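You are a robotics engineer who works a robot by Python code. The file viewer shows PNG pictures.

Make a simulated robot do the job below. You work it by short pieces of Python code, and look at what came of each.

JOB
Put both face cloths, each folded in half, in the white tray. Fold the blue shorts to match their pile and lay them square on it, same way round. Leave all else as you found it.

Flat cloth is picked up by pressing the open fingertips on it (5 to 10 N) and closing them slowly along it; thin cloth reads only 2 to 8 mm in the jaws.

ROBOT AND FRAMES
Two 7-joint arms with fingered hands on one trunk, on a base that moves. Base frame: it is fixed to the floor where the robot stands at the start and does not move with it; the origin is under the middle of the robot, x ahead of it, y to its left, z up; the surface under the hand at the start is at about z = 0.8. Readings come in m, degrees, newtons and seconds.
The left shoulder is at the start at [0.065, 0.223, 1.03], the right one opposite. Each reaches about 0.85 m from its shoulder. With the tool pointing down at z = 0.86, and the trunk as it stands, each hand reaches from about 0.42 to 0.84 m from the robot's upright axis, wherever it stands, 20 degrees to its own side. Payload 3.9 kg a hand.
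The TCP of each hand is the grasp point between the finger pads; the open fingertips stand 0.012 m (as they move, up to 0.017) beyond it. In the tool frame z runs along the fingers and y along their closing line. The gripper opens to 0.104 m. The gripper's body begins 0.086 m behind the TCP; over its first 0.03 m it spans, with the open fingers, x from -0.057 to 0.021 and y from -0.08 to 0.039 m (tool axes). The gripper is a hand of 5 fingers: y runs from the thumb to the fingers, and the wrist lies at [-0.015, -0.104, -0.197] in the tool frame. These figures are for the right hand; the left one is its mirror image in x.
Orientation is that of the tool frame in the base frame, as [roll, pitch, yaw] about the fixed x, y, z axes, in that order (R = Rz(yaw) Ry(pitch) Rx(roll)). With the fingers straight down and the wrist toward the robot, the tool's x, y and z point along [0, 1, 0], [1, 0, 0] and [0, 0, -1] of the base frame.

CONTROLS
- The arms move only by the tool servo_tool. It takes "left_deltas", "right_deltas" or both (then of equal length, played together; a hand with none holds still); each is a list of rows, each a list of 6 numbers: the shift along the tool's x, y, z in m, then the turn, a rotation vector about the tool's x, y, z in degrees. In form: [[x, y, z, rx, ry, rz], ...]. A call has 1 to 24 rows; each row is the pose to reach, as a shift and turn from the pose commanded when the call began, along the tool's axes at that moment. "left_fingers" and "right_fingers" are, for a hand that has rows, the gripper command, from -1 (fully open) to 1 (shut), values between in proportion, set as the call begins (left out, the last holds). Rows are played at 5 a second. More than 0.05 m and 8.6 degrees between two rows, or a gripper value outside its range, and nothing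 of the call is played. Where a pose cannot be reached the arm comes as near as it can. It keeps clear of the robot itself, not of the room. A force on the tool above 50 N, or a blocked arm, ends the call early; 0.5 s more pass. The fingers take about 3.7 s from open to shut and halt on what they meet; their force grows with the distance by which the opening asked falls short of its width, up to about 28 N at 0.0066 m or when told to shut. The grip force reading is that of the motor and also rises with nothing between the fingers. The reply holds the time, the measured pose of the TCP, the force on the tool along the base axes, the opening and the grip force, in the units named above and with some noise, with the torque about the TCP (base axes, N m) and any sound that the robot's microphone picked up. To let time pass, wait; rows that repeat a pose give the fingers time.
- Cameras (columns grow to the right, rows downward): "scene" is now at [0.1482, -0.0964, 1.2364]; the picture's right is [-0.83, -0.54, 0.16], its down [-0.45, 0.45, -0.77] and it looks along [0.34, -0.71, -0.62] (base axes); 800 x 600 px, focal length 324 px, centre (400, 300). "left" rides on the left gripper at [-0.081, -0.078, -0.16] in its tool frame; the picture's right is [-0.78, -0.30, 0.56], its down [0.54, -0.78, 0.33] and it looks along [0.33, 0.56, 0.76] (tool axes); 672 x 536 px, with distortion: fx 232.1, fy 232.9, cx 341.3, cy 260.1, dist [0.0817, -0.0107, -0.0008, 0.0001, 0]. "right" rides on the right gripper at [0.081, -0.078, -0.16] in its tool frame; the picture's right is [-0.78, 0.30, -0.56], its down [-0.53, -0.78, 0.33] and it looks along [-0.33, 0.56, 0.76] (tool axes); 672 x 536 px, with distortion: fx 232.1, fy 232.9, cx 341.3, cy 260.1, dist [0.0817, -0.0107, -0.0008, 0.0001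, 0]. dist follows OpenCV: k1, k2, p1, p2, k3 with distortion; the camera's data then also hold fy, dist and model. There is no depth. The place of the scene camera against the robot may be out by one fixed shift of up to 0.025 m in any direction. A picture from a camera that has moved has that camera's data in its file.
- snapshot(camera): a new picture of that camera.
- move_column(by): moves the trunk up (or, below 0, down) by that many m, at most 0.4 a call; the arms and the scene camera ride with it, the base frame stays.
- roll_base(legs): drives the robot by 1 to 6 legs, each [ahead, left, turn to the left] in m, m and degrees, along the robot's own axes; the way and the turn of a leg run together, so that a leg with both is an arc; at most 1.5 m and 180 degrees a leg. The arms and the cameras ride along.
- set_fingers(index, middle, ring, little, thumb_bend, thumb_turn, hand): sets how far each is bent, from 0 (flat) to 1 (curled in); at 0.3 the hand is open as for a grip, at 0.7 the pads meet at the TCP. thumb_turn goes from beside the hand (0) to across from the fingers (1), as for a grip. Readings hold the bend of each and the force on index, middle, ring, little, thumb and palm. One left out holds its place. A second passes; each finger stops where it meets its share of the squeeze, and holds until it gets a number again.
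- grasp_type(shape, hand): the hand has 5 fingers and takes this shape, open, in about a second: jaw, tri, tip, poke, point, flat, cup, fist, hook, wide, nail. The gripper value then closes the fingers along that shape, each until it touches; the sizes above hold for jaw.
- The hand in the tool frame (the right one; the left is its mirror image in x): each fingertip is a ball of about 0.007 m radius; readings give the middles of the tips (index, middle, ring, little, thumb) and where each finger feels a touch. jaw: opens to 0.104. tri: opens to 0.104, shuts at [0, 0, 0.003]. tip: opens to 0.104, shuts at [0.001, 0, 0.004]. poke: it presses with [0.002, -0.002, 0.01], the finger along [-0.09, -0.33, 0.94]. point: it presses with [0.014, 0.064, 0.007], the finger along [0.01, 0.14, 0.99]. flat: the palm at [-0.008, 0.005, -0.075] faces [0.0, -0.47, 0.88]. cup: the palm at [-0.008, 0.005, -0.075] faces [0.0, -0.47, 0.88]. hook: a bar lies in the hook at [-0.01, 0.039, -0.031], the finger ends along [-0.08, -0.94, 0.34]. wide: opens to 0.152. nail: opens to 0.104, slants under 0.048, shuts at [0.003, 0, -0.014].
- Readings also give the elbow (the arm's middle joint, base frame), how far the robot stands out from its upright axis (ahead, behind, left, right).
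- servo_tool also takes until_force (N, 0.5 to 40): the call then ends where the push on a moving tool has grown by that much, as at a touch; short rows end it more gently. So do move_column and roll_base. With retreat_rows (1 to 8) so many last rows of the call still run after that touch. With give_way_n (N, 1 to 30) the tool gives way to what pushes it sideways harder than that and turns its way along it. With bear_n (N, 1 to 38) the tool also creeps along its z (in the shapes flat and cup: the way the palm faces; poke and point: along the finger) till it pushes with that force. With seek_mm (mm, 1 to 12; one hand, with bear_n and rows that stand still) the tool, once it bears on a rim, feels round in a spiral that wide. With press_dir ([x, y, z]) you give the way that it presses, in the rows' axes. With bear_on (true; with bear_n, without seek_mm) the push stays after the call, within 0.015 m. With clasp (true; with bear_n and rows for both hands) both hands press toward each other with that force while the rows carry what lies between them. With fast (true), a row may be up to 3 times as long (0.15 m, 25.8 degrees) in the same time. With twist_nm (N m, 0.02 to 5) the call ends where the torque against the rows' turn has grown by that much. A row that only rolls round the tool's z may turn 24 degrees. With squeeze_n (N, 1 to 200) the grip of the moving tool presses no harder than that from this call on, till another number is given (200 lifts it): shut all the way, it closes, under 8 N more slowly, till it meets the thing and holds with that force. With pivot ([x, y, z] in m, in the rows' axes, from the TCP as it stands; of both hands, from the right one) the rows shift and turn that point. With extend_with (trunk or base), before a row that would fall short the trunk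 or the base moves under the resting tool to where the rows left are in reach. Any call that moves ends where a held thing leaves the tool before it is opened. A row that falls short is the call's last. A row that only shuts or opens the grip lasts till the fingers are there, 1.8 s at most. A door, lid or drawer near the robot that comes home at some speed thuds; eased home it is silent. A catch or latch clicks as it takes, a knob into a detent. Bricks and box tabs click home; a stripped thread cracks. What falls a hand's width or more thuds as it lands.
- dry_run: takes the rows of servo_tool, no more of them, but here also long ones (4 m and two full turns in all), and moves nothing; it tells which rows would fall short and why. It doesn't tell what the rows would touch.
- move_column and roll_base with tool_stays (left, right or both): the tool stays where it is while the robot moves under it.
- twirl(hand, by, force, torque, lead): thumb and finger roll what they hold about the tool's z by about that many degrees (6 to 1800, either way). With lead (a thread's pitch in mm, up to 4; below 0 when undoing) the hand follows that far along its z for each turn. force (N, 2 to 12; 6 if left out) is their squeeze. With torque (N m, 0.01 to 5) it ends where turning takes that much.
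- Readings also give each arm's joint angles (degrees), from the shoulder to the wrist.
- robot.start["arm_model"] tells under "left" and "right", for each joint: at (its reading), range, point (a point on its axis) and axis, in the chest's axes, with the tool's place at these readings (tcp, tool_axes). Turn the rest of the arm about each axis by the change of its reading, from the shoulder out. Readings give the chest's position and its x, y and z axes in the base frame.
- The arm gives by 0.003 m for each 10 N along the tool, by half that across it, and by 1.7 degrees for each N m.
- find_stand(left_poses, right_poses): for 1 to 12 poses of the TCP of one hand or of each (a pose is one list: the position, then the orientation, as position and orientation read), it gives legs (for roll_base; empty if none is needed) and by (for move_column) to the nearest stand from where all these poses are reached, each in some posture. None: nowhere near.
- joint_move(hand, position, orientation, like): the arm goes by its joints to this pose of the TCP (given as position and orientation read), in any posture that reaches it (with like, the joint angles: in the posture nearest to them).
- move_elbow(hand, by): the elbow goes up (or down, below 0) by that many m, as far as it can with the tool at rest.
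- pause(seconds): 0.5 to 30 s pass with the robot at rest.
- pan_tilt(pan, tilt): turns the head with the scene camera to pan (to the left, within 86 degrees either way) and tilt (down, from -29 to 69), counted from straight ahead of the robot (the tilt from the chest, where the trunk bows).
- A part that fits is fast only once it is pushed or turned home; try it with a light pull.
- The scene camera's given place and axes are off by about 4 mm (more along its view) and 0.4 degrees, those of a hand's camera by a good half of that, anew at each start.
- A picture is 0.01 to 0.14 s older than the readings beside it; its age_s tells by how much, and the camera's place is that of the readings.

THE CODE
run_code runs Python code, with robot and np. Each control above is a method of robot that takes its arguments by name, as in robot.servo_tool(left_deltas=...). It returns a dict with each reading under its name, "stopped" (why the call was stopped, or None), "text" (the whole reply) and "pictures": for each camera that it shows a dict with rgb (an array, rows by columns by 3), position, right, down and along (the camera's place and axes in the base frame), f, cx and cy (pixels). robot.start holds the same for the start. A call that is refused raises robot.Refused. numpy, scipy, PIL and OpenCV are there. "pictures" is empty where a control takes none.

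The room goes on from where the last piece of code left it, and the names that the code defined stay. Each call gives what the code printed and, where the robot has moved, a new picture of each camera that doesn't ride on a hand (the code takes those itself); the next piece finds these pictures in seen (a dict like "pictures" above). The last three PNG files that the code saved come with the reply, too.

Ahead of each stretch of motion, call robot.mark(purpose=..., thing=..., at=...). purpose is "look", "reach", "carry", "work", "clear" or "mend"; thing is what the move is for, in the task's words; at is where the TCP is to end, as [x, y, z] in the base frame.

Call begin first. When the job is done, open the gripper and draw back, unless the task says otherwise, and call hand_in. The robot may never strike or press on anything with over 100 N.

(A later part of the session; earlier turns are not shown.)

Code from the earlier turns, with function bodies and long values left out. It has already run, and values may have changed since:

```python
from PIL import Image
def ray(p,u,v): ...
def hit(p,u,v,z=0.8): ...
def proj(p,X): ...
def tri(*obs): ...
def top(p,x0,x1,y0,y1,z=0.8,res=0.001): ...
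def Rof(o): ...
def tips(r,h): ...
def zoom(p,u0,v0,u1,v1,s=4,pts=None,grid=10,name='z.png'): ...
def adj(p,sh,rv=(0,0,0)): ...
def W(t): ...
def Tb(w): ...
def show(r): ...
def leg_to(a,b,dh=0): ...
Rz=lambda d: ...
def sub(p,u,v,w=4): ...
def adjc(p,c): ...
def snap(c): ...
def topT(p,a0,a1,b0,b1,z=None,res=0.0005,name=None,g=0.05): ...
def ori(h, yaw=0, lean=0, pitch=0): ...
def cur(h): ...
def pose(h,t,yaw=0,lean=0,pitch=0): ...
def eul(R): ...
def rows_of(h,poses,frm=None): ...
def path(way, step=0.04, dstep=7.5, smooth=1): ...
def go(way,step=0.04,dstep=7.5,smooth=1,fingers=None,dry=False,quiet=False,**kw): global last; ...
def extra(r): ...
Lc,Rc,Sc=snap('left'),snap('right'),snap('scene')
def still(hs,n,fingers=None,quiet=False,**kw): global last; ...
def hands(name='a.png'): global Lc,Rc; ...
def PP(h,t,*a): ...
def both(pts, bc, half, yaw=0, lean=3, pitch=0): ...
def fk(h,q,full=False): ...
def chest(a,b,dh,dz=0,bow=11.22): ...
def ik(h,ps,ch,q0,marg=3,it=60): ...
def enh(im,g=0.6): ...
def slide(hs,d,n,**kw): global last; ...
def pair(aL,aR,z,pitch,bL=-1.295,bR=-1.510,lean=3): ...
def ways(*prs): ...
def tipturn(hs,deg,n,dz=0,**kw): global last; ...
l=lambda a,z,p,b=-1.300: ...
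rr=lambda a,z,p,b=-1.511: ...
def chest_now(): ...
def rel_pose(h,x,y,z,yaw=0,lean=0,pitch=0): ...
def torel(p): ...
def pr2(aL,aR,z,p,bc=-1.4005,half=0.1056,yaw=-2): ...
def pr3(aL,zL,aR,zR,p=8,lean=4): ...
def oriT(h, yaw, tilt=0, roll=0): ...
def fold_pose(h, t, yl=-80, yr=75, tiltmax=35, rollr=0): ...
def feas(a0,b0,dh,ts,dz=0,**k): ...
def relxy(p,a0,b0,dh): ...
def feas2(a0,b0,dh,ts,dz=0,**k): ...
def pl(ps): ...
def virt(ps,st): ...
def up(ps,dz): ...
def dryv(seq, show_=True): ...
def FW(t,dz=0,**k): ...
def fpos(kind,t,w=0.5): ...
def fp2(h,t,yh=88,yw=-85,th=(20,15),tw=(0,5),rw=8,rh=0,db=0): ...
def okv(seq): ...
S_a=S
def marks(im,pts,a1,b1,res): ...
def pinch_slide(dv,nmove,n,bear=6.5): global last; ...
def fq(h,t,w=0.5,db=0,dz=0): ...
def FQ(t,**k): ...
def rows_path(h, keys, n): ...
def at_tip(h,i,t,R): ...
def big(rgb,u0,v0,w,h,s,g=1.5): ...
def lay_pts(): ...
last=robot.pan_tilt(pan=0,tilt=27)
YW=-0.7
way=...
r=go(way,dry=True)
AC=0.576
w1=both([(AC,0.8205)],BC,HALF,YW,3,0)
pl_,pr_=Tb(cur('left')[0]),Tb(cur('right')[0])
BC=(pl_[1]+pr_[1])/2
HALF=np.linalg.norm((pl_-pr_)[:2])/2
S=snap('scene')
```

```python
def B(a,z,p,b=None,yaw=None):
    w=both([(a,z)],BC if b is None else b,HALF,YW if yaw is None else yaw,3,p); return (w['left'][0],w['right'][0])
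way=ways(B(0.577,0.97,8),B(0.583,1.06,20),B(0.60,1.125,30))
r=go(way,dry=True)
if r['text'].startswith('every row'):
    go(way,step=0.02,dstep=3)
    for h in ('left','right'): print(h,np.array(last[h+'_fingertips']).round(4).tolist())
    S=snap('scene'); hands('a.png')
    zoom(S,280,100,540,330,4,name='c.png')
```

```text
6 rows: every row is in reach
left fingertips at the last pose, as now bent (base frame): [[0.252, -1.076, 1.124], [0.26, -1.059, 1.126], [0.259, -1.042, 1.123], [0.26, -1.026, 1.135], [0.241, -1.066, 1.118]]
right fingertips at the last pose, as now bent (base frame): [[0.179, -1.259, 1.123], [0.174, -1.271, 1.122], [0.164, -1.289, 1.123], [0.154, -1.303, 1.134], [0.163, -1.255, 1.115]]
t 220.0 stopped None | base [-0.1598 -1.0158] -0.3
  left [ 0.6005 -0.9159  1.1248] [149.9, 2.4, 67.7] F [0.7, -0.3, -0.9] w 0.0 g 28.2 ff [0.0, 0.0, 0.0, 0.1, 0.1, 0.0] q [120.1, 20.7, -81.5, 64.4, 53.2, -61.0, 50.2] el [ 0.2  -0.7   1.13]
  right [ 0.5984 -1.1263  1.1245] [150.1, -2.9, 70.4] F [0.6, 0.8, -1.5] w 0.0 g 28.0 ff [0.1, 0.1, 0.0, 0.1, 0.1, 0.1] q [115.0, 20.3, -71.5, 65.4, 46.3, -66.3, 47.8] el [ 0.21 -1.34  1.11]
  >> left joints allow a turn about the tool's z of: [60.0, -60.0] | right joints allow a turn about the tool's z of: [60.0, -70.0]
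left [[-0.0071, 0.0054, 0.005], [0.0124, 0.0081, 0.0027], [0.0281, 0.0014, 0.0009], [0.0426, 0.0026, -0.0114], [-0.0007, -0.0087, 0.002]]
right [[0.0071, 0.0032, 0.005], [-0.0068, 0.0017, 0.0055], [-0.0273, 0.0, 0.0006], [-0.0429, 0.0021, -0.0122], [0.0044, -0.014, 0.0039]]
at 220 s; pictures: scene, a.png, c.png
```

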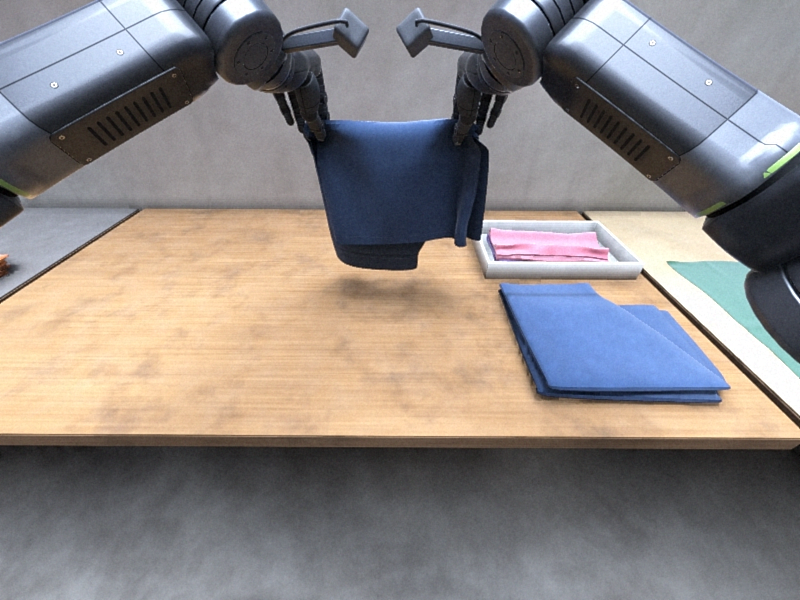

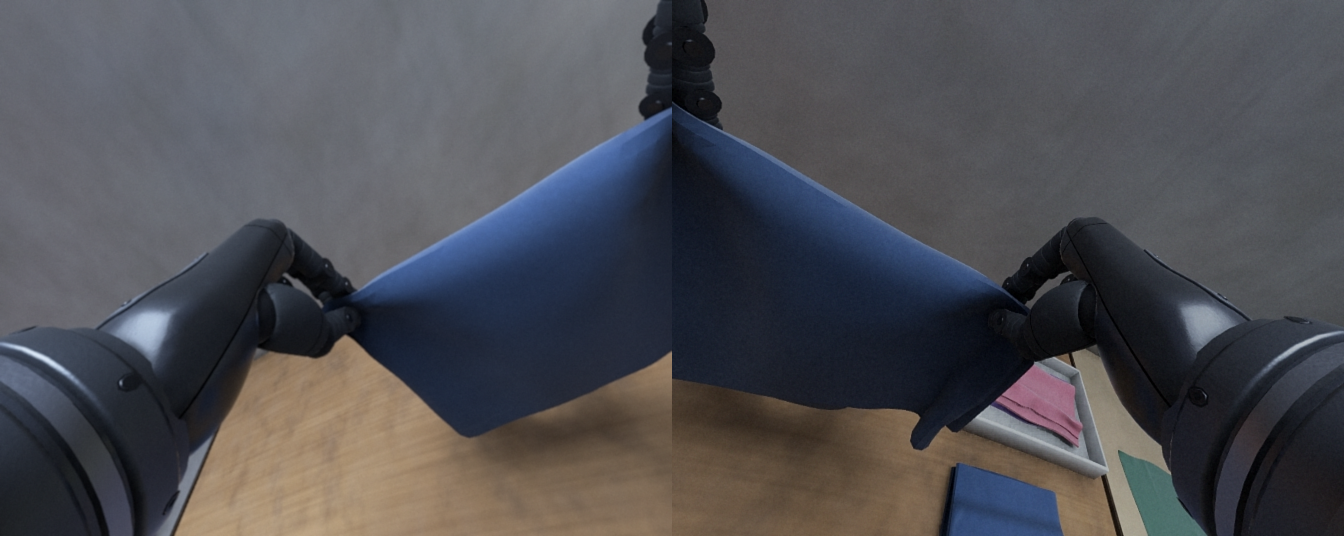

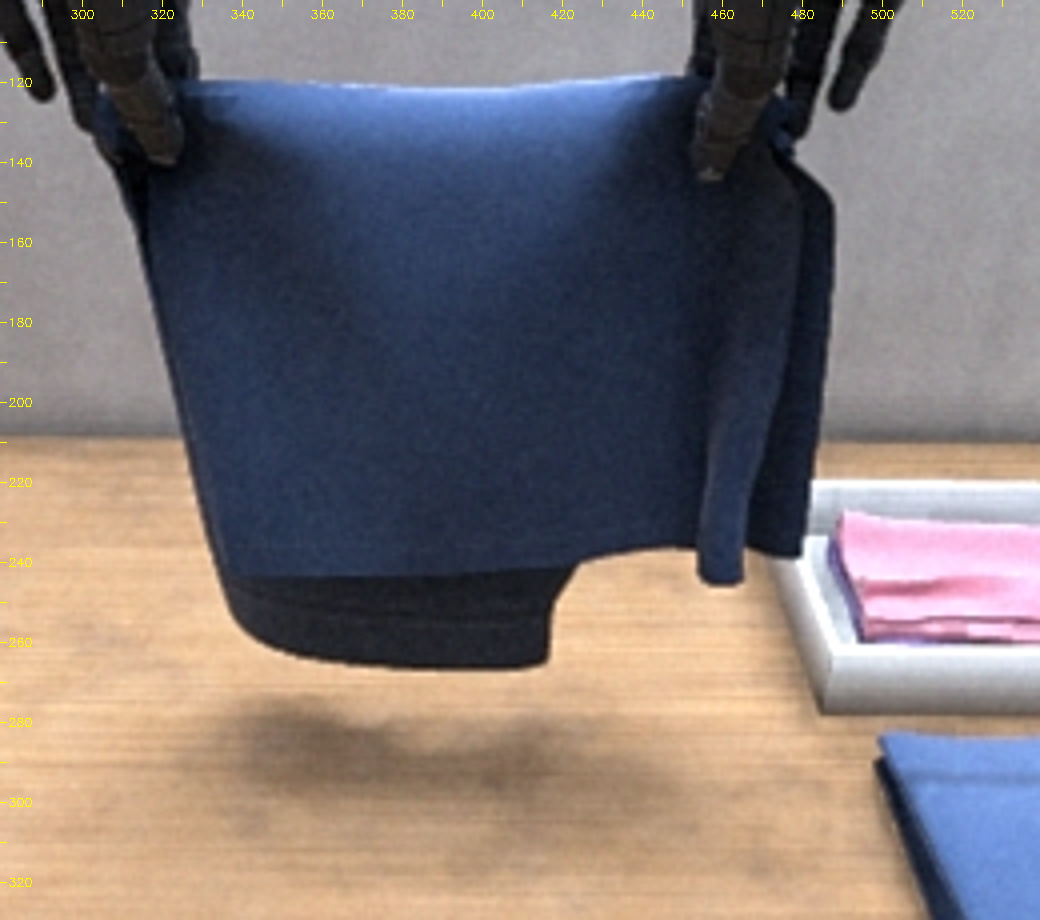

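```python
zoom(np.clip(Rc['rgb']*2.4,0,255).astype(np.uint8),100,260,380,480,4,name='a.png')
zoom(np.clip(S['rgb']*1.0,0,255).astype(np.uint8),480,265,750,420,5,name='b.png')
zoom(np.clip((S['rgb']/255.)**0.6*300,0,255).astype(np.uint8),300,110,500,280,6,name='c.png')
```

```text
at 220 s; pictures: a.png, b.png, c.png
```

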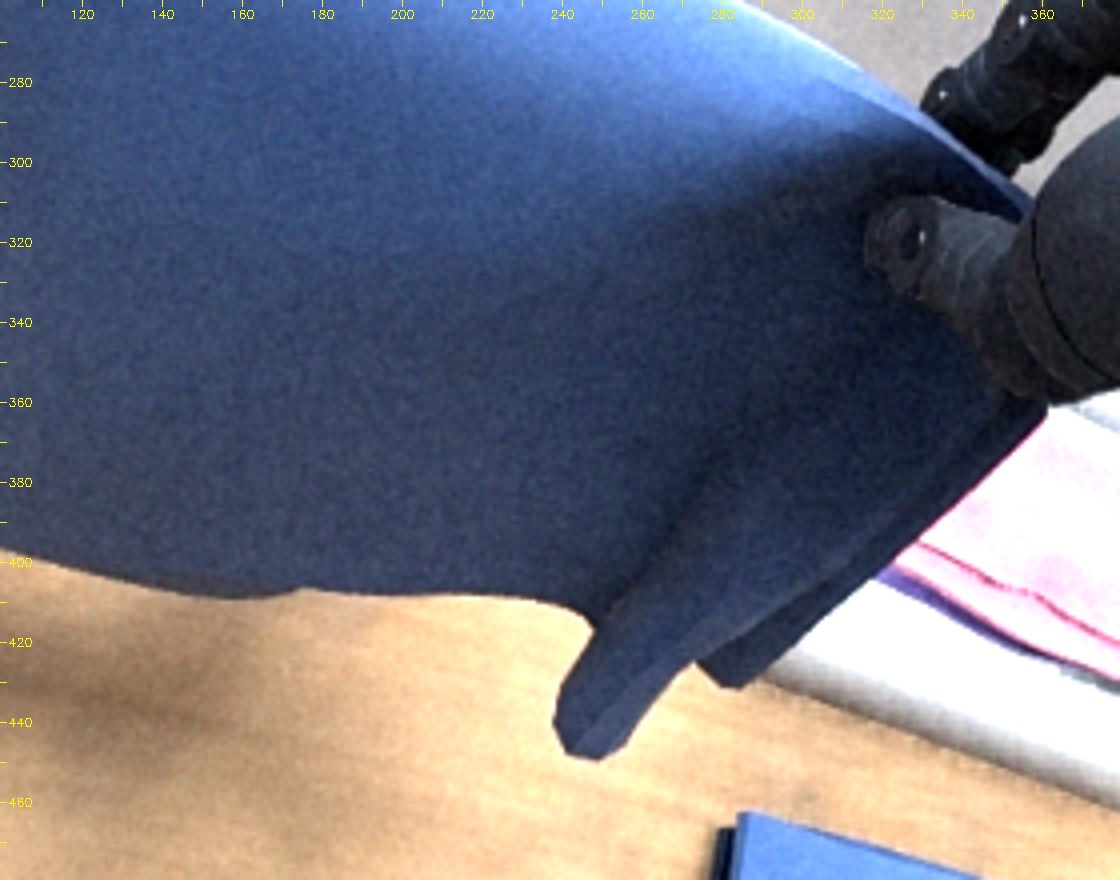

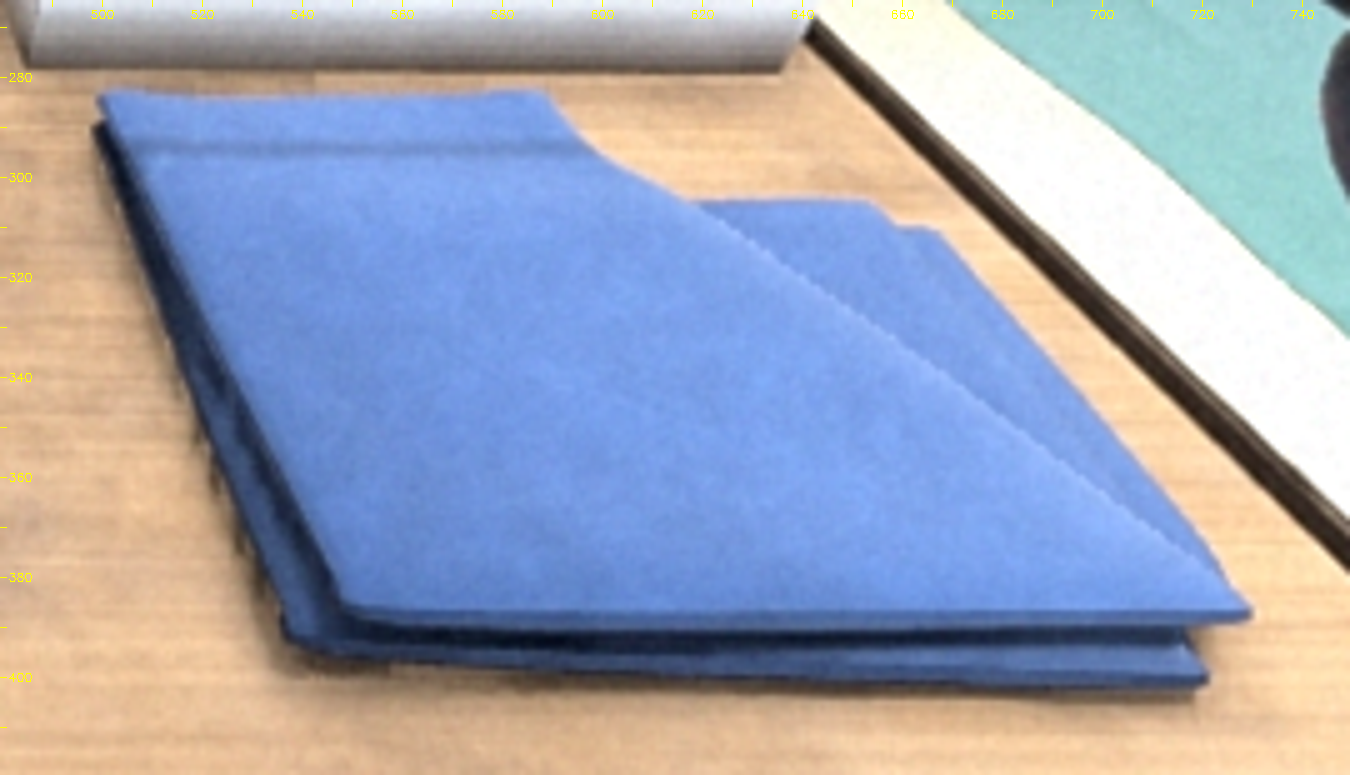

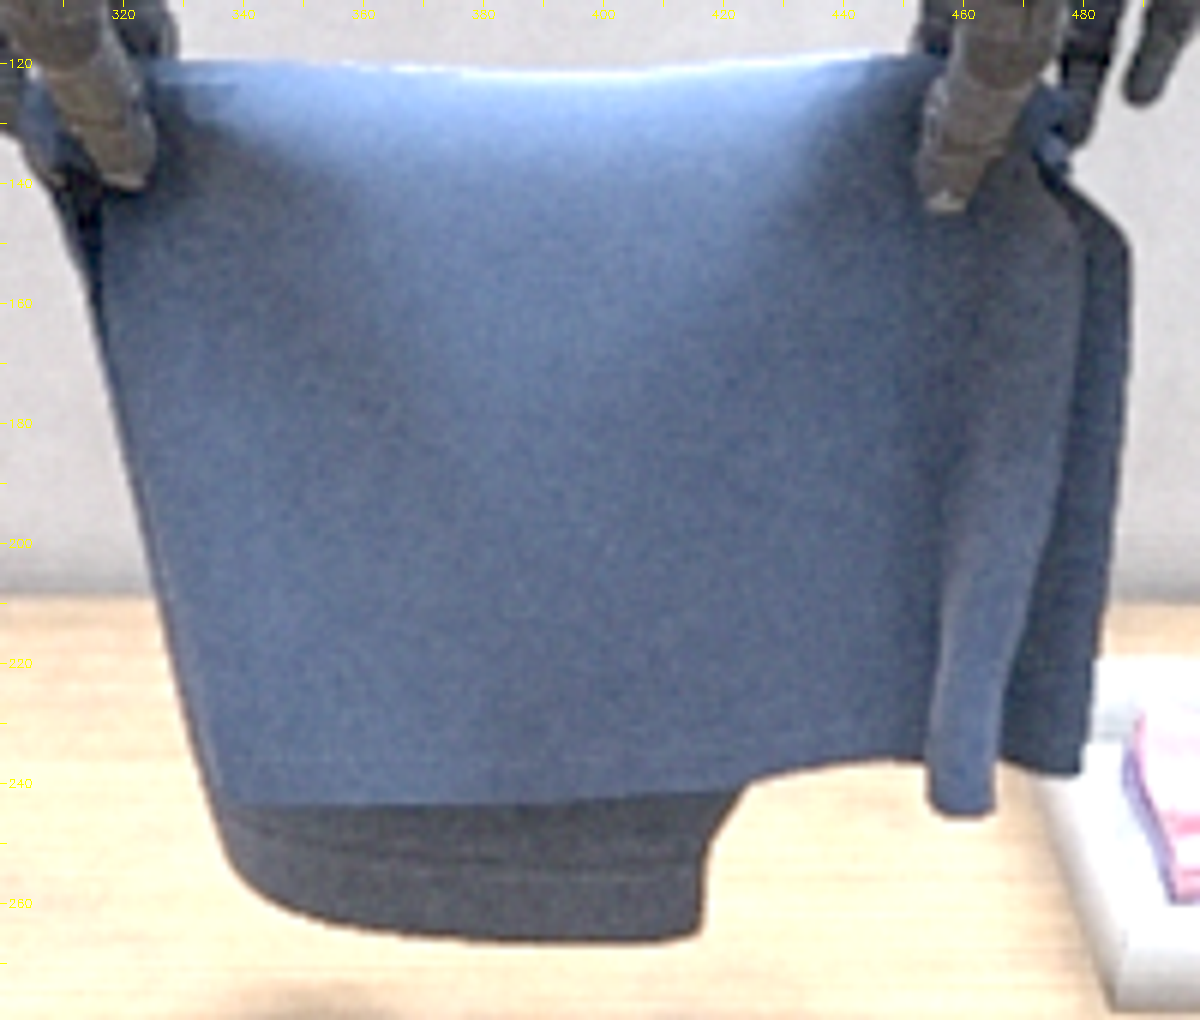

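```python
for n,o in dict(curl=((S,460,246),(Rc,247,449)),curlbase=((S,454,236.5),(Rc,244,412)),farcorner=((S,480,238),(Rc,283,431)),inner=((S,337,243),(Lc,468,437))).items():
    X,e=tri(*o); print(n,Tb(X).round(3),e)
def hit_a(p,u,v,a):
    o,d=ray(p,u,v); o,d=Tb(o),Tb(d); return o+d*(a-o[0])/d[0]
for a in (0.6,0.62,0.64): print('waist bottom',a,hit_a(S,400,266.5,a).round(3),hit_a(S,416,265,a).round(3),hit_a(S,340,256,a).round(3))
for z in (0.825,0.83):
    print(z,[Tb(hit(S,u,v,z))[:2].round(4).tolist() for u,v in ((499,283.5),(588,283),(548,386.5),(730,386.5))])
print([Tb(hit(S,u,v,0.806))[:2].round(4).tolist() for u,v in ((498,290),(536,391),(721,400.5),(667,311))],Tb(hit(S,654,305,0.818)).round(4))
# the pile's top corners from this view and the one at the top of the first fold
Sx=S_a
for n,o in dict(farleft=((S,499,284),(S_a,557.5,171.5)),nearleft=((S,548,386.5),(S_a,690,279.5))).items():
    X,e=tri(*o); print(n,Tb(X).round(4),e)
```

```text
curl [ 0.567 -1.143  0.941] [0.0005, 0.0005]
curlbase [ 0.595 -1.132  0.945] [0.0047, 0.0047]
farcorner [ 0.59  -1.18   0.944] [0.0034, 0.0034]
inner [ 0.576 -0.925  0.943] [0.0015, 0.0015]
waist bottom 0.6 [ 0.6   -1.037  0.877] [ 0.6   -1.069  0.881] [ 0.6   -0.921  0.901]
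waist bottom 0.62 [ 0.62  -1.037  0.864] [ 0.62  -1.07   0.868] [ 0.62  -0.917  0.889]
waist bottom 0.64 [ 0.64  -1.038  0.851] [ 0.64  -1.072  0.855] [ 0.64  -0.913  0.877]
0.825 [[0.6138, -1.2478], [0.615, -1.4382], [0.3516, -1.2568], [0.3502, -1.5298]]
0.83 [[0.6069, -1.2451], [0.6081, -1.4332], [0.348, -1.2541], [0.3466, -1.5236]]
[[0.6161, -1.2499], [0.3573, -1.2458], [0.3389, -1.5193], [0.5451, -1.5719]] [ 0.5496 -1.5426  0.818 ]
farleft [ 0.6099 -1.2462  0.8244] [0.0018, 0.0018]
nearleft [ 0.3461 -1.2526  0.8307] [0.0013, 0.0013]
at 220 s; pictures: none, as the robot has not moved
```

```python
mid=(cur('left')[0]+cur('right')[0])/2; rel=torel(mid); print(rel)
dh=0.9; tgt=np.array([0.592,-1.389,0])-Rz(dh)@[rel[0],rel[1],0]; print(tgt)
robot.mark(purpose='carry',thing='blue shorts',at=W([0.365,-1.494,0.853]).round(3).tolist())
last=robot.roll_base(legs=[leg_to(tgt[0],tgt[1],dh)]); show(last); extra(last)
S=snap('scene'); S_c=S; hands('a.png')
topT(S,0.30,0.70,-1.62,-1.18,z=0.827,res=0.0005,name='b.png')
```

```text
[ 0.75926834 -0.00138642  1.12465   ]
[-0.16719645 -1.39953982  0.        ]
t 223.1 stopped None | base [-0.1659 -1.4013] 1.1
  left [ 0.5935 -1.2882  1.1249] [149.9, 2.3, 68.8] F [0.3, -0.4, -1.3] w 0.0 g 27.5 ff [0.0, 0.0, 0.0, 0.0, 0.0, 0.0] q [120.1, 20.7, -81.5, 64.4, 53.2, -61.0, 50.2] el [ 0.19 -1.08  1.13]
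  right [ 0.5953 -1.4985  1.1246] [150.1, -2.9, 71.5] F [0.2, 0.8, -1.1] w 0.0 g 28.1 ff [0.0, 0.0, 0.1, 0.1, 0.0, 0.0] q [115.0, 20.3, -71.5, 65.4, 46.3, -66.3, 47.8] el [ 0.21 -1.72  1.11]
at 223 s; pictures: scene, a.png, b.png
```

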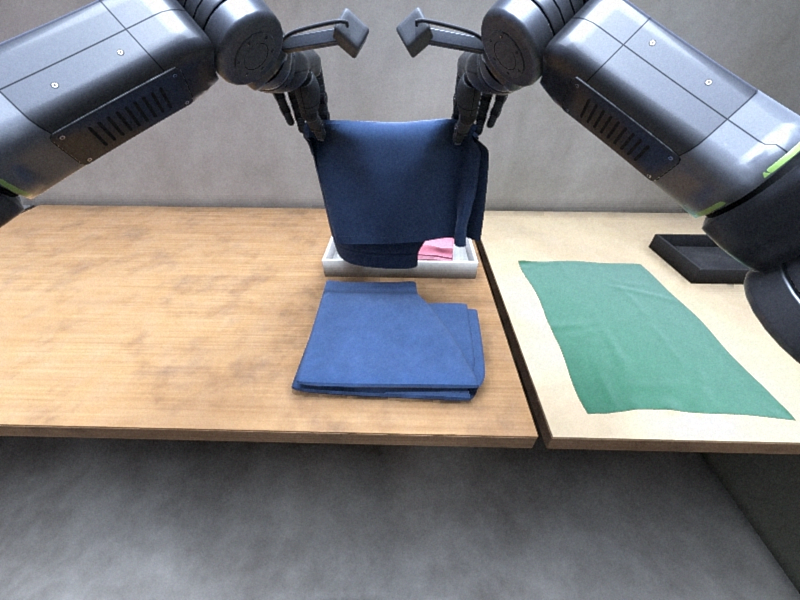

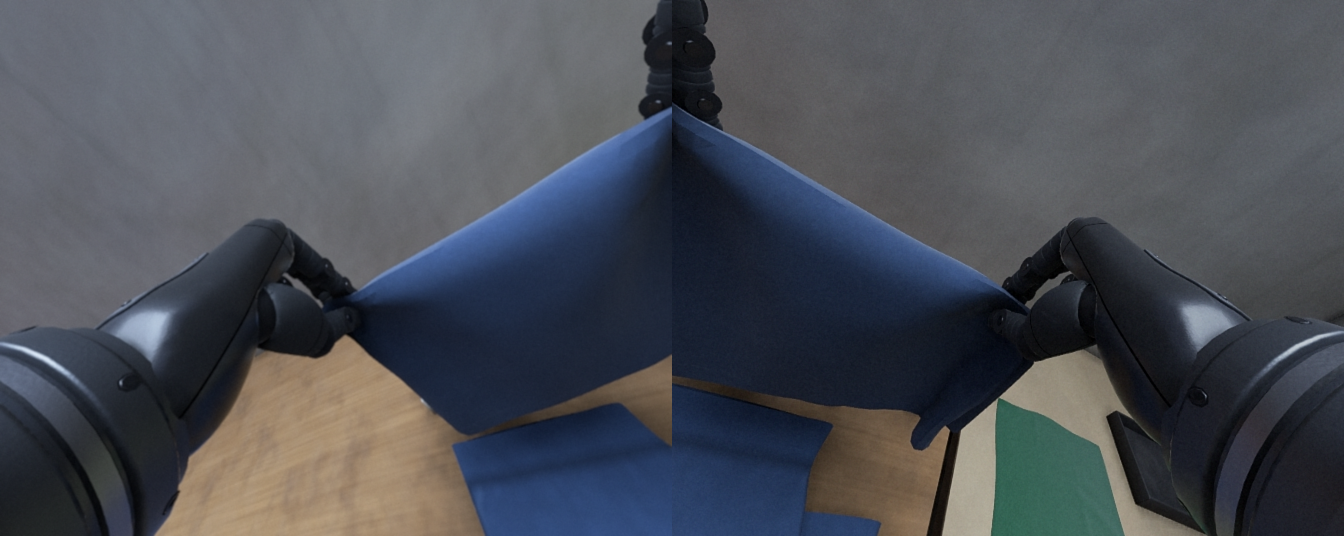

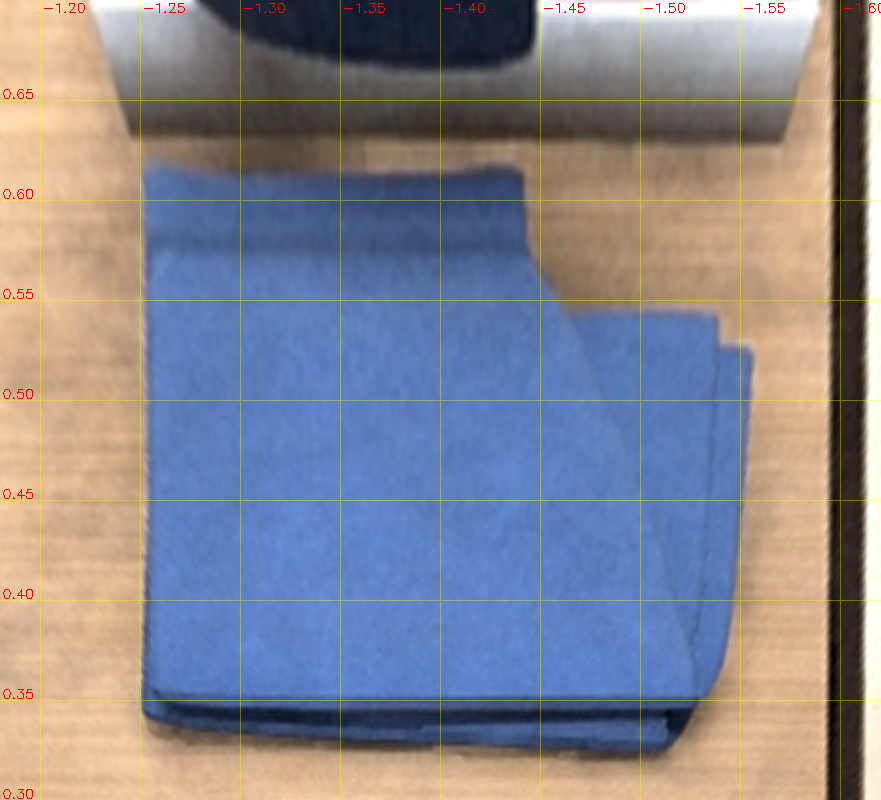

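```python
YW=0.5; BC=-1.391
way=ways(B(0.624,1.088,36,-1.396),B(0.624,1.062,38,-1.396),B(0.595,1.046,40,-1.396),B(0.553,1.010,44,-1.395),B(0.508,0.972,48,-1.391))
rest=ways(B(0.455,0.925,53),B(0.41,0.885,57),B(0.365,0.853,60),B(0.32,0.862,60))
r=go({h:way[h]+rest[h] for h in way},dry=True)
if r['text'].startswith('every row'):
    go(way,step=0.014,dstep=3)
    S=snap('scene'); hands('a.png')
    zoom(np.clip((S['rgb']/255.)**0.7*290,0,255).astype(np.uint8),270,190,530,410,4,name='c.png')
```

```text
12 rows: every row is in reach
left fingertips at the last pose, as now bent (base frame): [[-0.14, -1.325, 0.864], [-0.133, -1.307, 0.866], [-0.132, -1.291, 0.86], [-0.137, -1.274, 0.867], [-0.147, -1.316, 0.852]]
right fingertips at the last pose, as now bent (base frame): [[-0.207, -1.509, 0.862], [-0.212, -1.522, 0.86], [-0.223, -1.54, 0.86], [-0.236, -1.552, 0.868], [-0.218, -1.508, 0.848]]
t 227.6 stopped None | base [-0.1659 -1.4013] 1.1
  left [ 0.5072 -1.2853  0.9717] [131.8, 2.3, 68.1] F [0.1, 0.2, -0.9] w 0.0 g 27.4 ff [0.1, 0.0, 0.0, 0.0, 0.0, 0.0] q [98.2, 38.3, -86.8, 108.5, 4.0, -67.3, 88.2] el [ 0.16 -0.99  1.02]
  right [ 0.5088 -1.4959  0.9717] [132.3, -2.2, 72.5] F [0.3, 0.4, -0.7] w 0.0 g 28.4 ff [0.0, 0.0, 0.1, 0.0, 0.0, 0.0] q [91.1, 36.9, -77.7, 108.8, 2.9, -69.9, 81.2] el [ 0.18 -1.8   0.99]
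  >> left joints allow a turn about the tool's z of: [80.0, -110.0] | right joints allow a turn about the tool's z of: [110.0, -80.0]
at 228 s; pictures: scene, a.png, c.png
```

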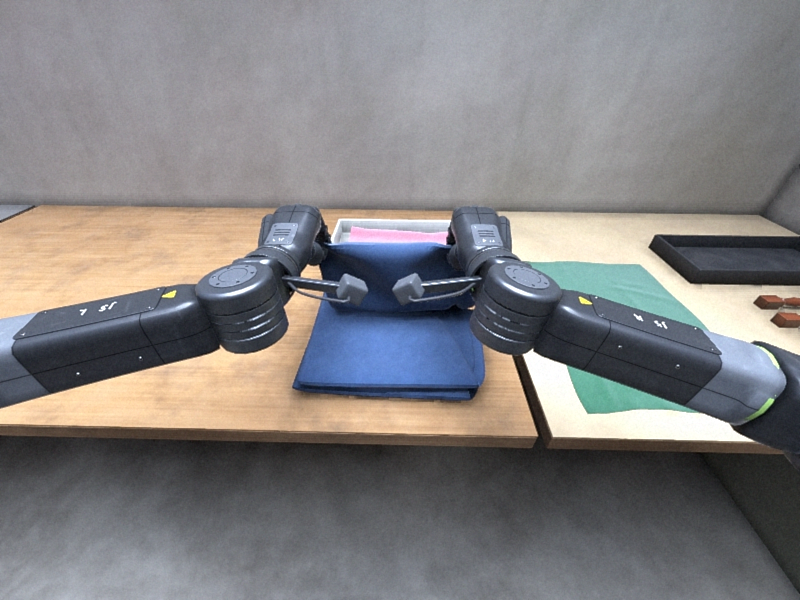

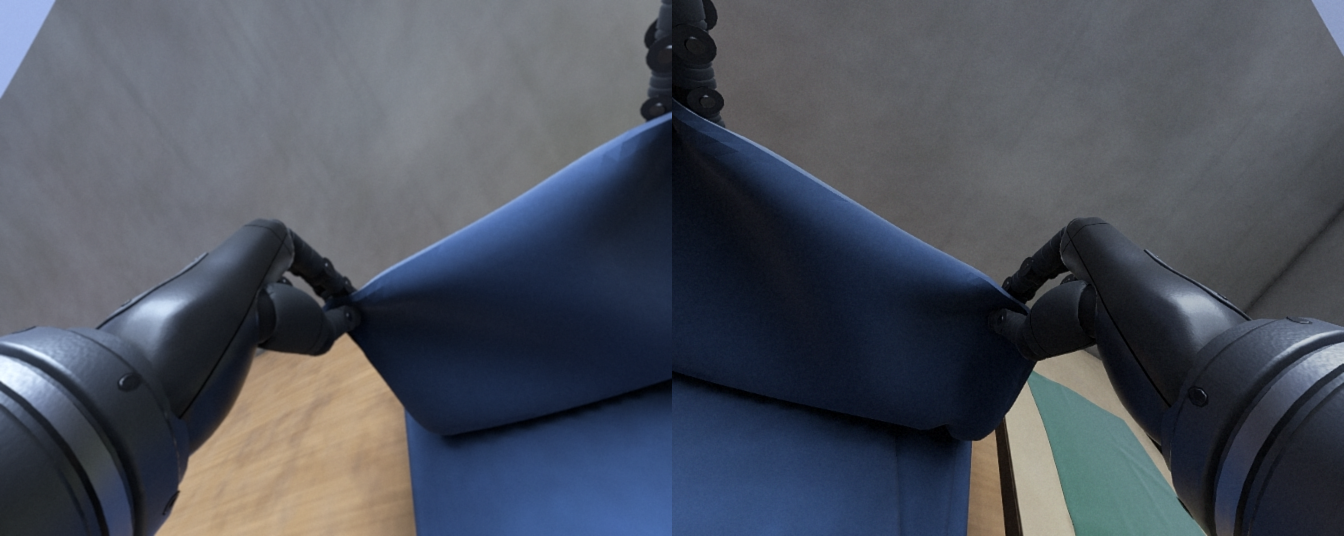

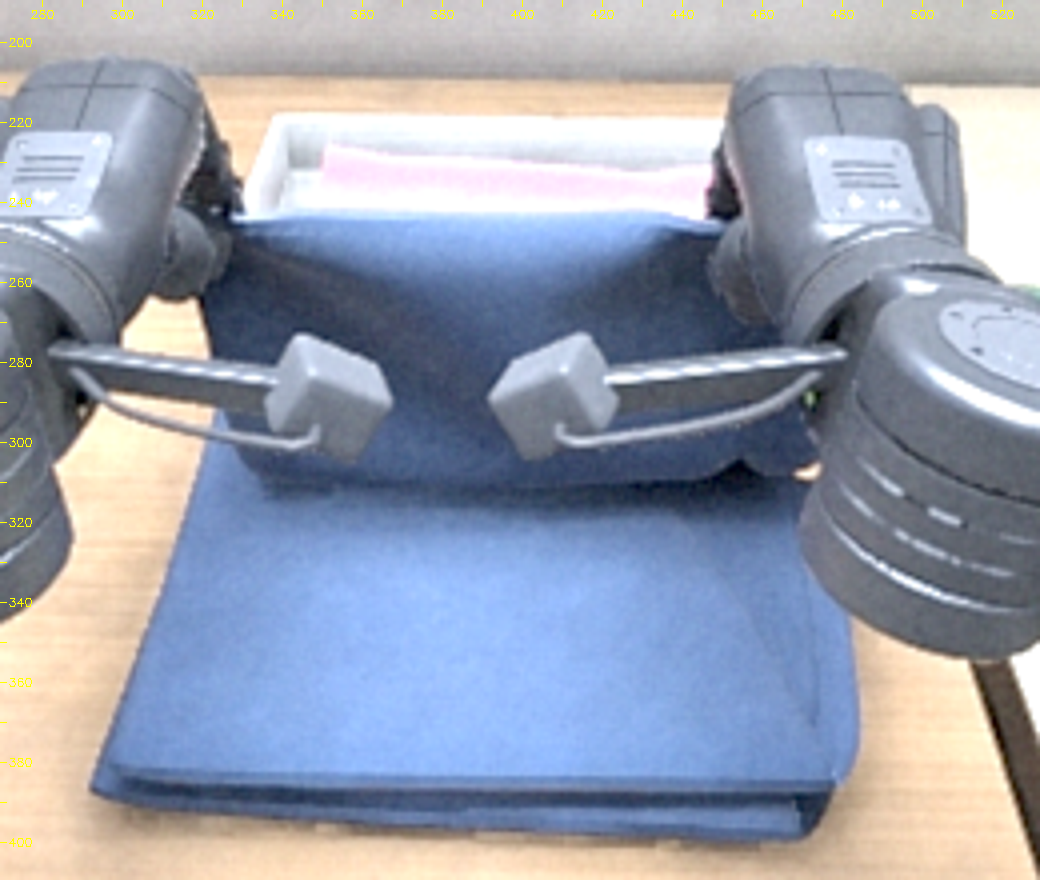

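```python
way=ways(B(0.455,0.925,53),B(0.412,0.887,57),B(0.382,0.860,60))
go(way,step=0.013,dstep=3)
S=snap('scene'); hands('a.png')
zoom(np.clip((S['rgb']/255.)**0.8*280,0,255).astype(np.uint8),270,220,530,420,4,name='c.png')
topT(S,0.30,0.70,-1.62,-1.18,z=0.838,res=0.0005,name='b.png')
```

```text
t 231.6 stopped None | base [-0.1659 -1.4013] 1.1
  left [ 0.3812 -1.285   0.86  ] [120.0, 1.4, 67.7] F [0.6, 0.8, -0.5] w 0.0 g 27.7 ff [0.1, 0.0, 0.0, 0.0, 0.0, 0.0] q [78.7, 42.9, -100.2, 127.1, -36.8, -86.4, 101.5] el [ 0.12 -0.97  0.93]
  right [ 0.384  -1.4955  0.8592] [119.6, -1.3, 73.2] F [0.9, 0.0, -0.3] w 0.0 g 28.2 ff [0.1, 0.0, 0.0, 0.0, 0.1, 0.0] q [69.5, 41.6, -90.5, 126.5, -40.0, -84.2, 95.1] el [ 0.13 -1.82  0.89]
  >> left joints allow a turn about the tool's z of: [110.0, -120.0] | right joints allow a turn about the tool's z of: [110.0, -120.0]
at 232 s; pictures: scene, a.png, c.png, b.png
```

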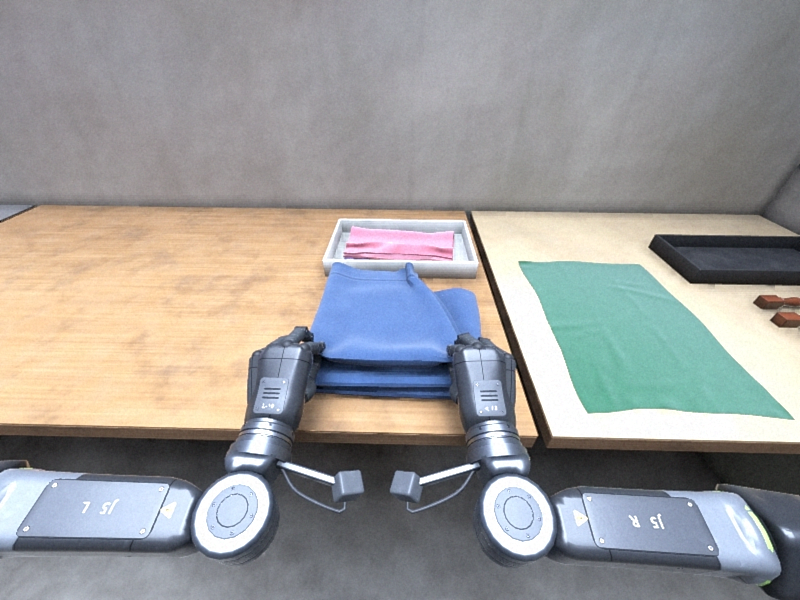

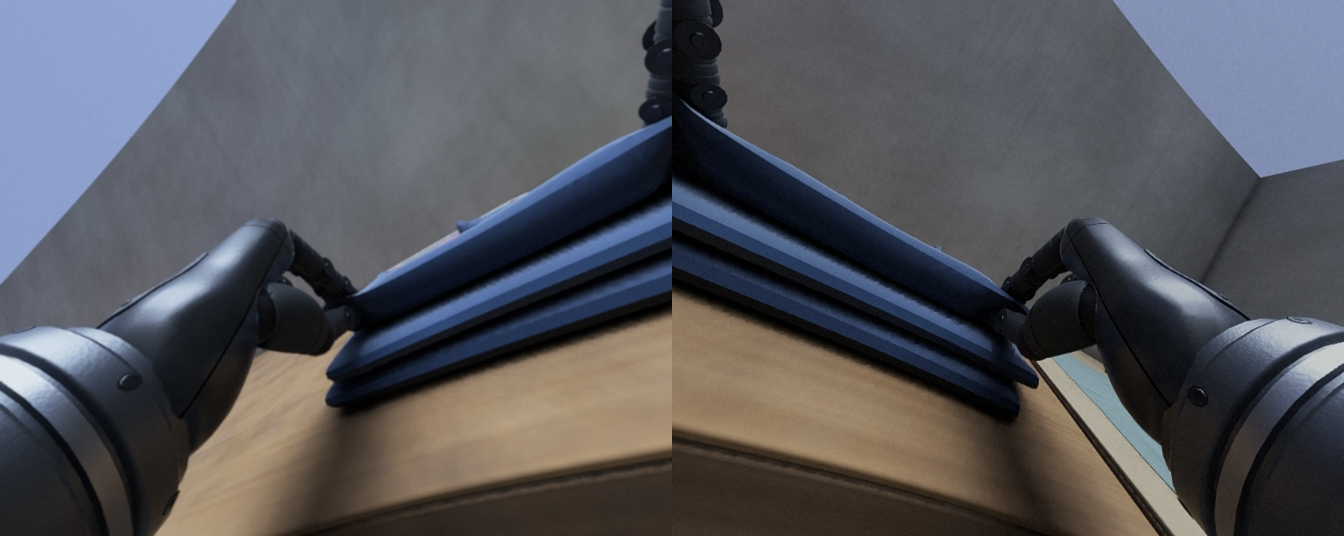

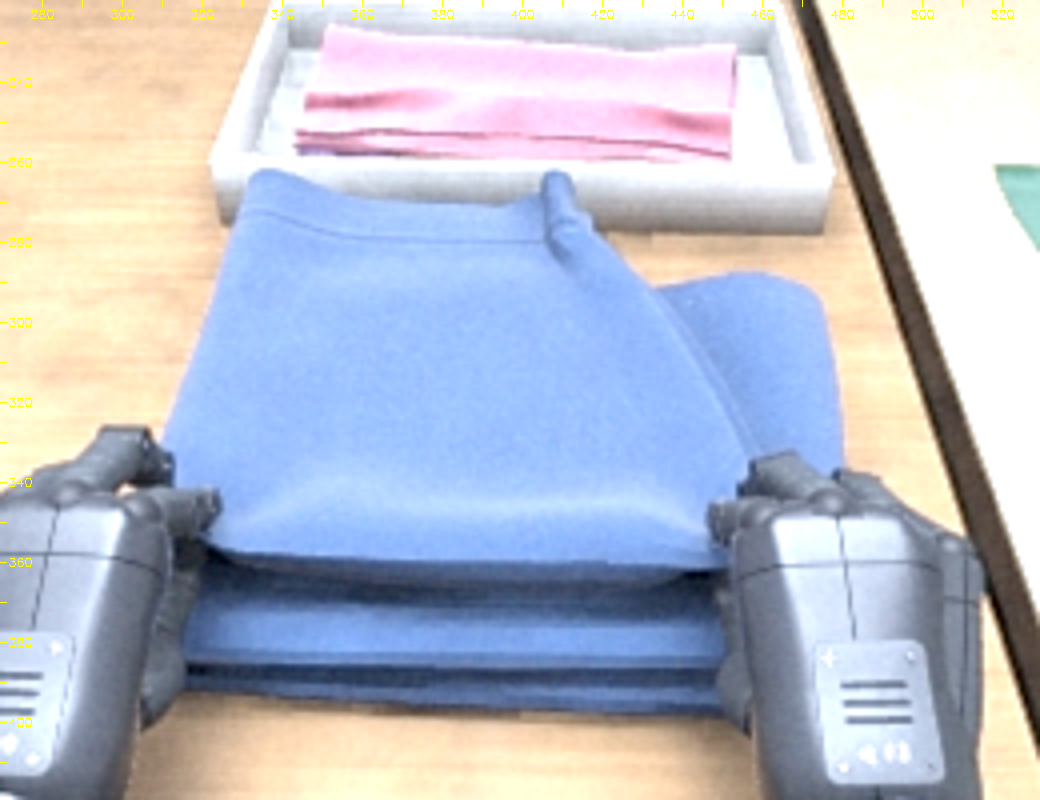

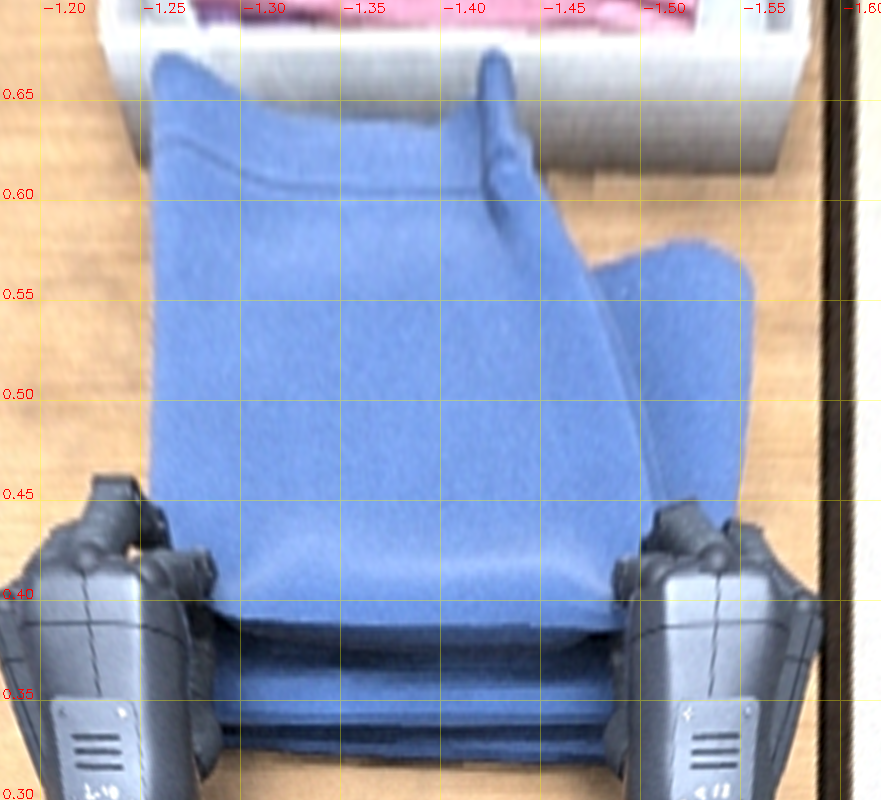

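```python
BC=-1.389; YW=0.2
go(ways(B(0.361,0.854,60)),step=0.005,dstep=3)
S=snap('scene'); hands('a.png')
topT(S,0.30,0.70,-1.62,-1.18,z=0.838,res=0.0005,name='b.png')
for h in ('left','right'): print(h,Tb(tips(last,h)).round(4)[[0,1,2,4]].tolist())
```

```text
t 233.2 stopped None | base [-0.1659 -1.4013] 1.1
  left [ 0.3609 -1.2831  0.8538] [120.0, 1.5, 67.2] F [1.3, 0.3, -0.1] w 0.0 g 28.0 ff [0.1, 0.0, 0.0, 0.1, 0.0, 0.0] q [76.6, 44.0, -101.2, 129.9, -39.7, -88.2, 101.1] el [ 0.12 -0.96  0.92]
  right [ 0.3616 -1.4947  0.854 ] [120.1, -1.3, 72.3] F [1.9, 0.5, 0.5] w 0.0 g 27.6 ff [0.0, 0.0, 0.0, 0.0, 0.0, 0.1] q [68.0, 41.1, -92.1, 129.5, -41.7, -88.7, 93.7] el [ 0.12 -1.82  0.89]
  >> left joints allow a turn about the tool's z of: [110.0, -110.0] | right joints allow a turn about the tool's z of: [110.0, -120.0]
left [[0.368, -1.2906, 0.858], [0.3696, -1.2735, 0.8597], [0.3636, -1.2551, 0.8538], [0.3592, -1.2844, 0.8454]]
right [[0.3672, -1.4873, 0.8544], [0.3675, -1.5012, 0.8526], [0.3633, -1.5219, 0.8531], [0.3577, -1.4901, 0.84]]
at 233 s; pictures: scene, a.png, b.png
```

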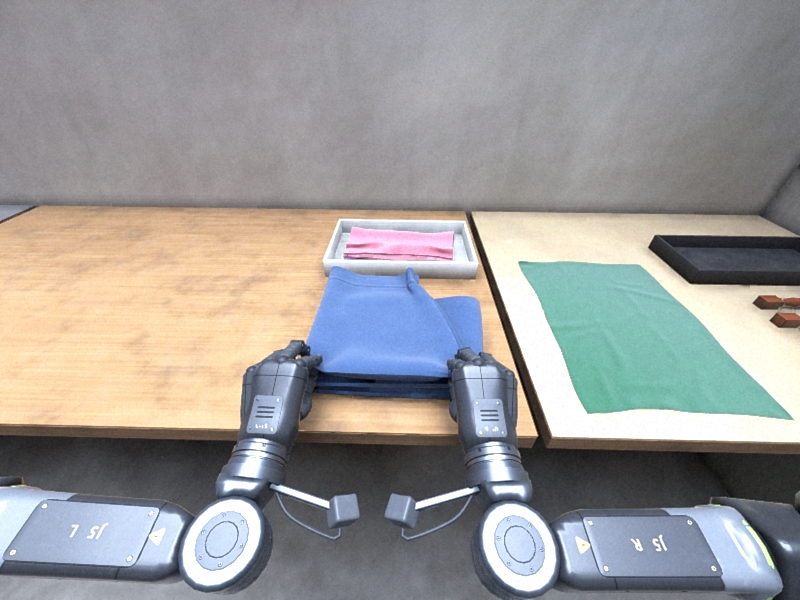

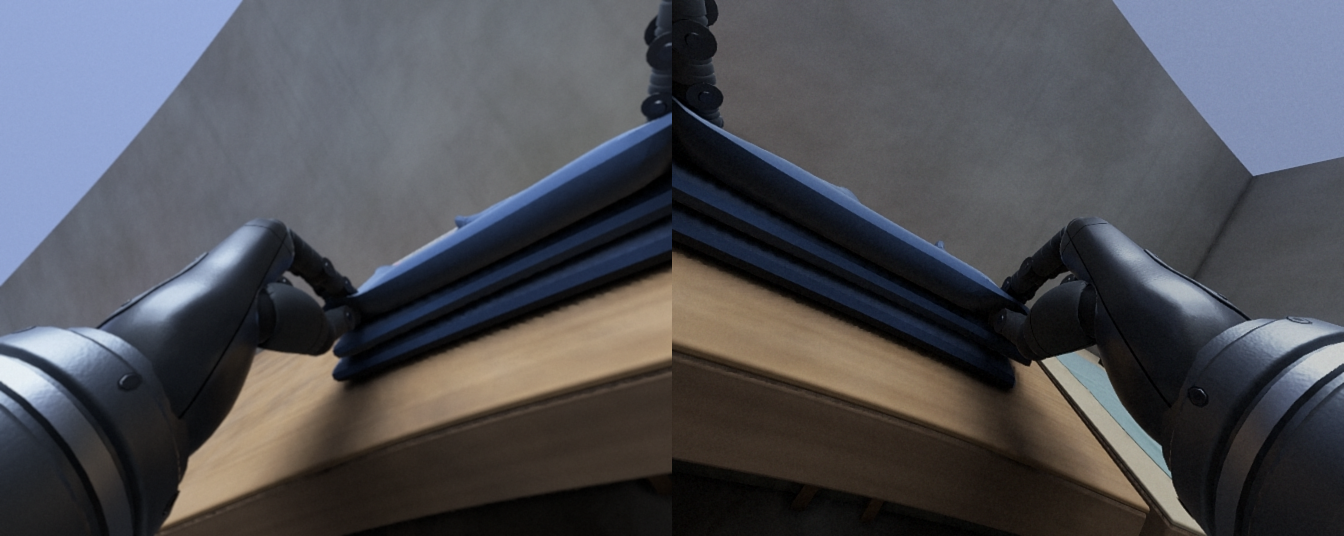

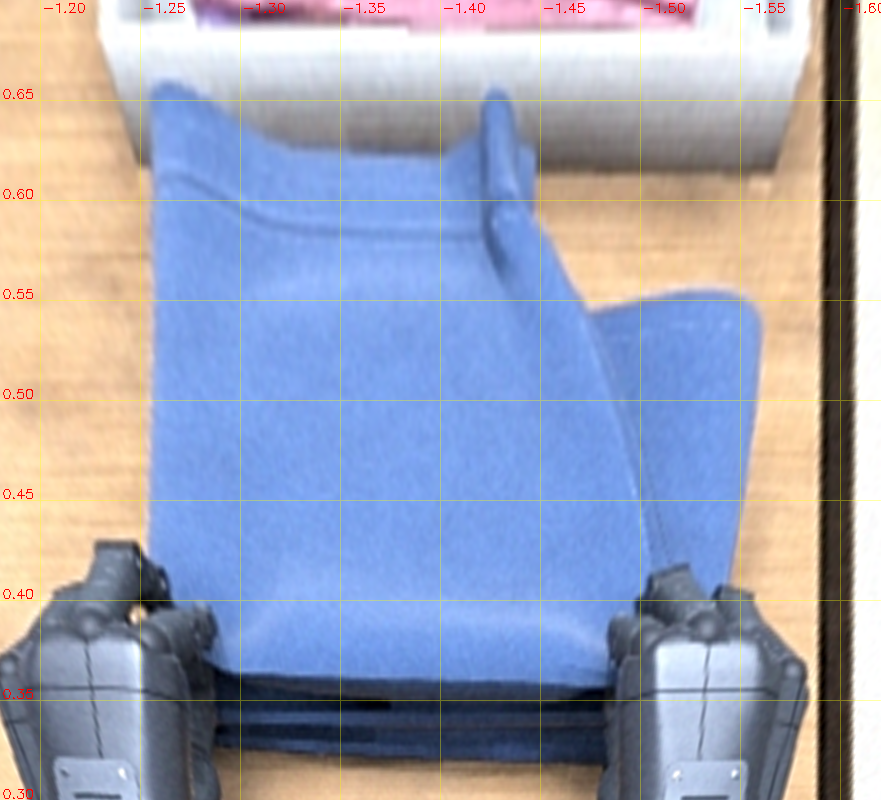

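```python
n=14; rows={}
for h,i,dz in (('left',0,0.010),('right',1,0.012)):
    k=[(0.14,B(0.361,0.856,60)[i]),(0.43,B(0.360,0.854+dz,60)[i]),(0.8,B(0.322,0.858+dz,60)[i]),(1,B(0.312,0.885,58)[i])]
    rows[h]=rows_path(h,k,n)
r=robot.dry_run(left_deltas=rows['left'],right_deltas=rows['right']); print(r['text'].split('\n')[0])
if r['text'].startswith('every row'):
    robot.mark(purpose='clear',thing='blue shorts',at=B(0.312,0.885,58)[1][0].round(3).tolist())
    last=robot.servo_tool(left_deltas=rows['left'],right_deltas=rows['right'],left_fingers=0.15,right_fingers=0.15); show(last); extra(last)
    S=snap('scene'); hands('a.png')
    topT(S,0.30,0.70,-1.62,-1.18,z=0.838,res=0.0005,name='b.png')
    zoom(np.clip((S['rgb']/255.)**0.8*280,0,255).astype(np.uint8),270,220,530,420,4,name='c.png')
```

```text
every row is in reach
t 236.4 stopped None | base [-0.1659 -1.4013] 1.1
  left [ 0.3112 -1.2839  0.885 ] [122.0, 1.6, 67.7] F [0.2, 1.0, -0.1] w 0.0455 g 0.1 ff [0.0, 0.1, 0.0, 0.0, 0.0, 0.0] q [77.6, 44.5, -100.5, 141.9, -36.6, -96.9, 93.8] el [ 0.12 -0.96  0.93]
  right [ 0.3122 -1.4941  0.8842] [121.8, -1.8, 72.7] F [0.1, 0.3, -0.1] w 0.0437 g 0.1 ff [0.0, 0.0, 0.1, 0.0, 0.1, 0.0] q [67.7, 41.2, -91.2, 141.1, -40.0, -96.5, 86.4] el [ 0.12 -1.82  0.88]
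  >> left joints allow a turn about the tool's z of: [110.0, -90.0] | right joints allow a turn about the tool's z of: [90.0, -250.0]
at 236 s; pictures: scene, a.png, b.png, c.png
```

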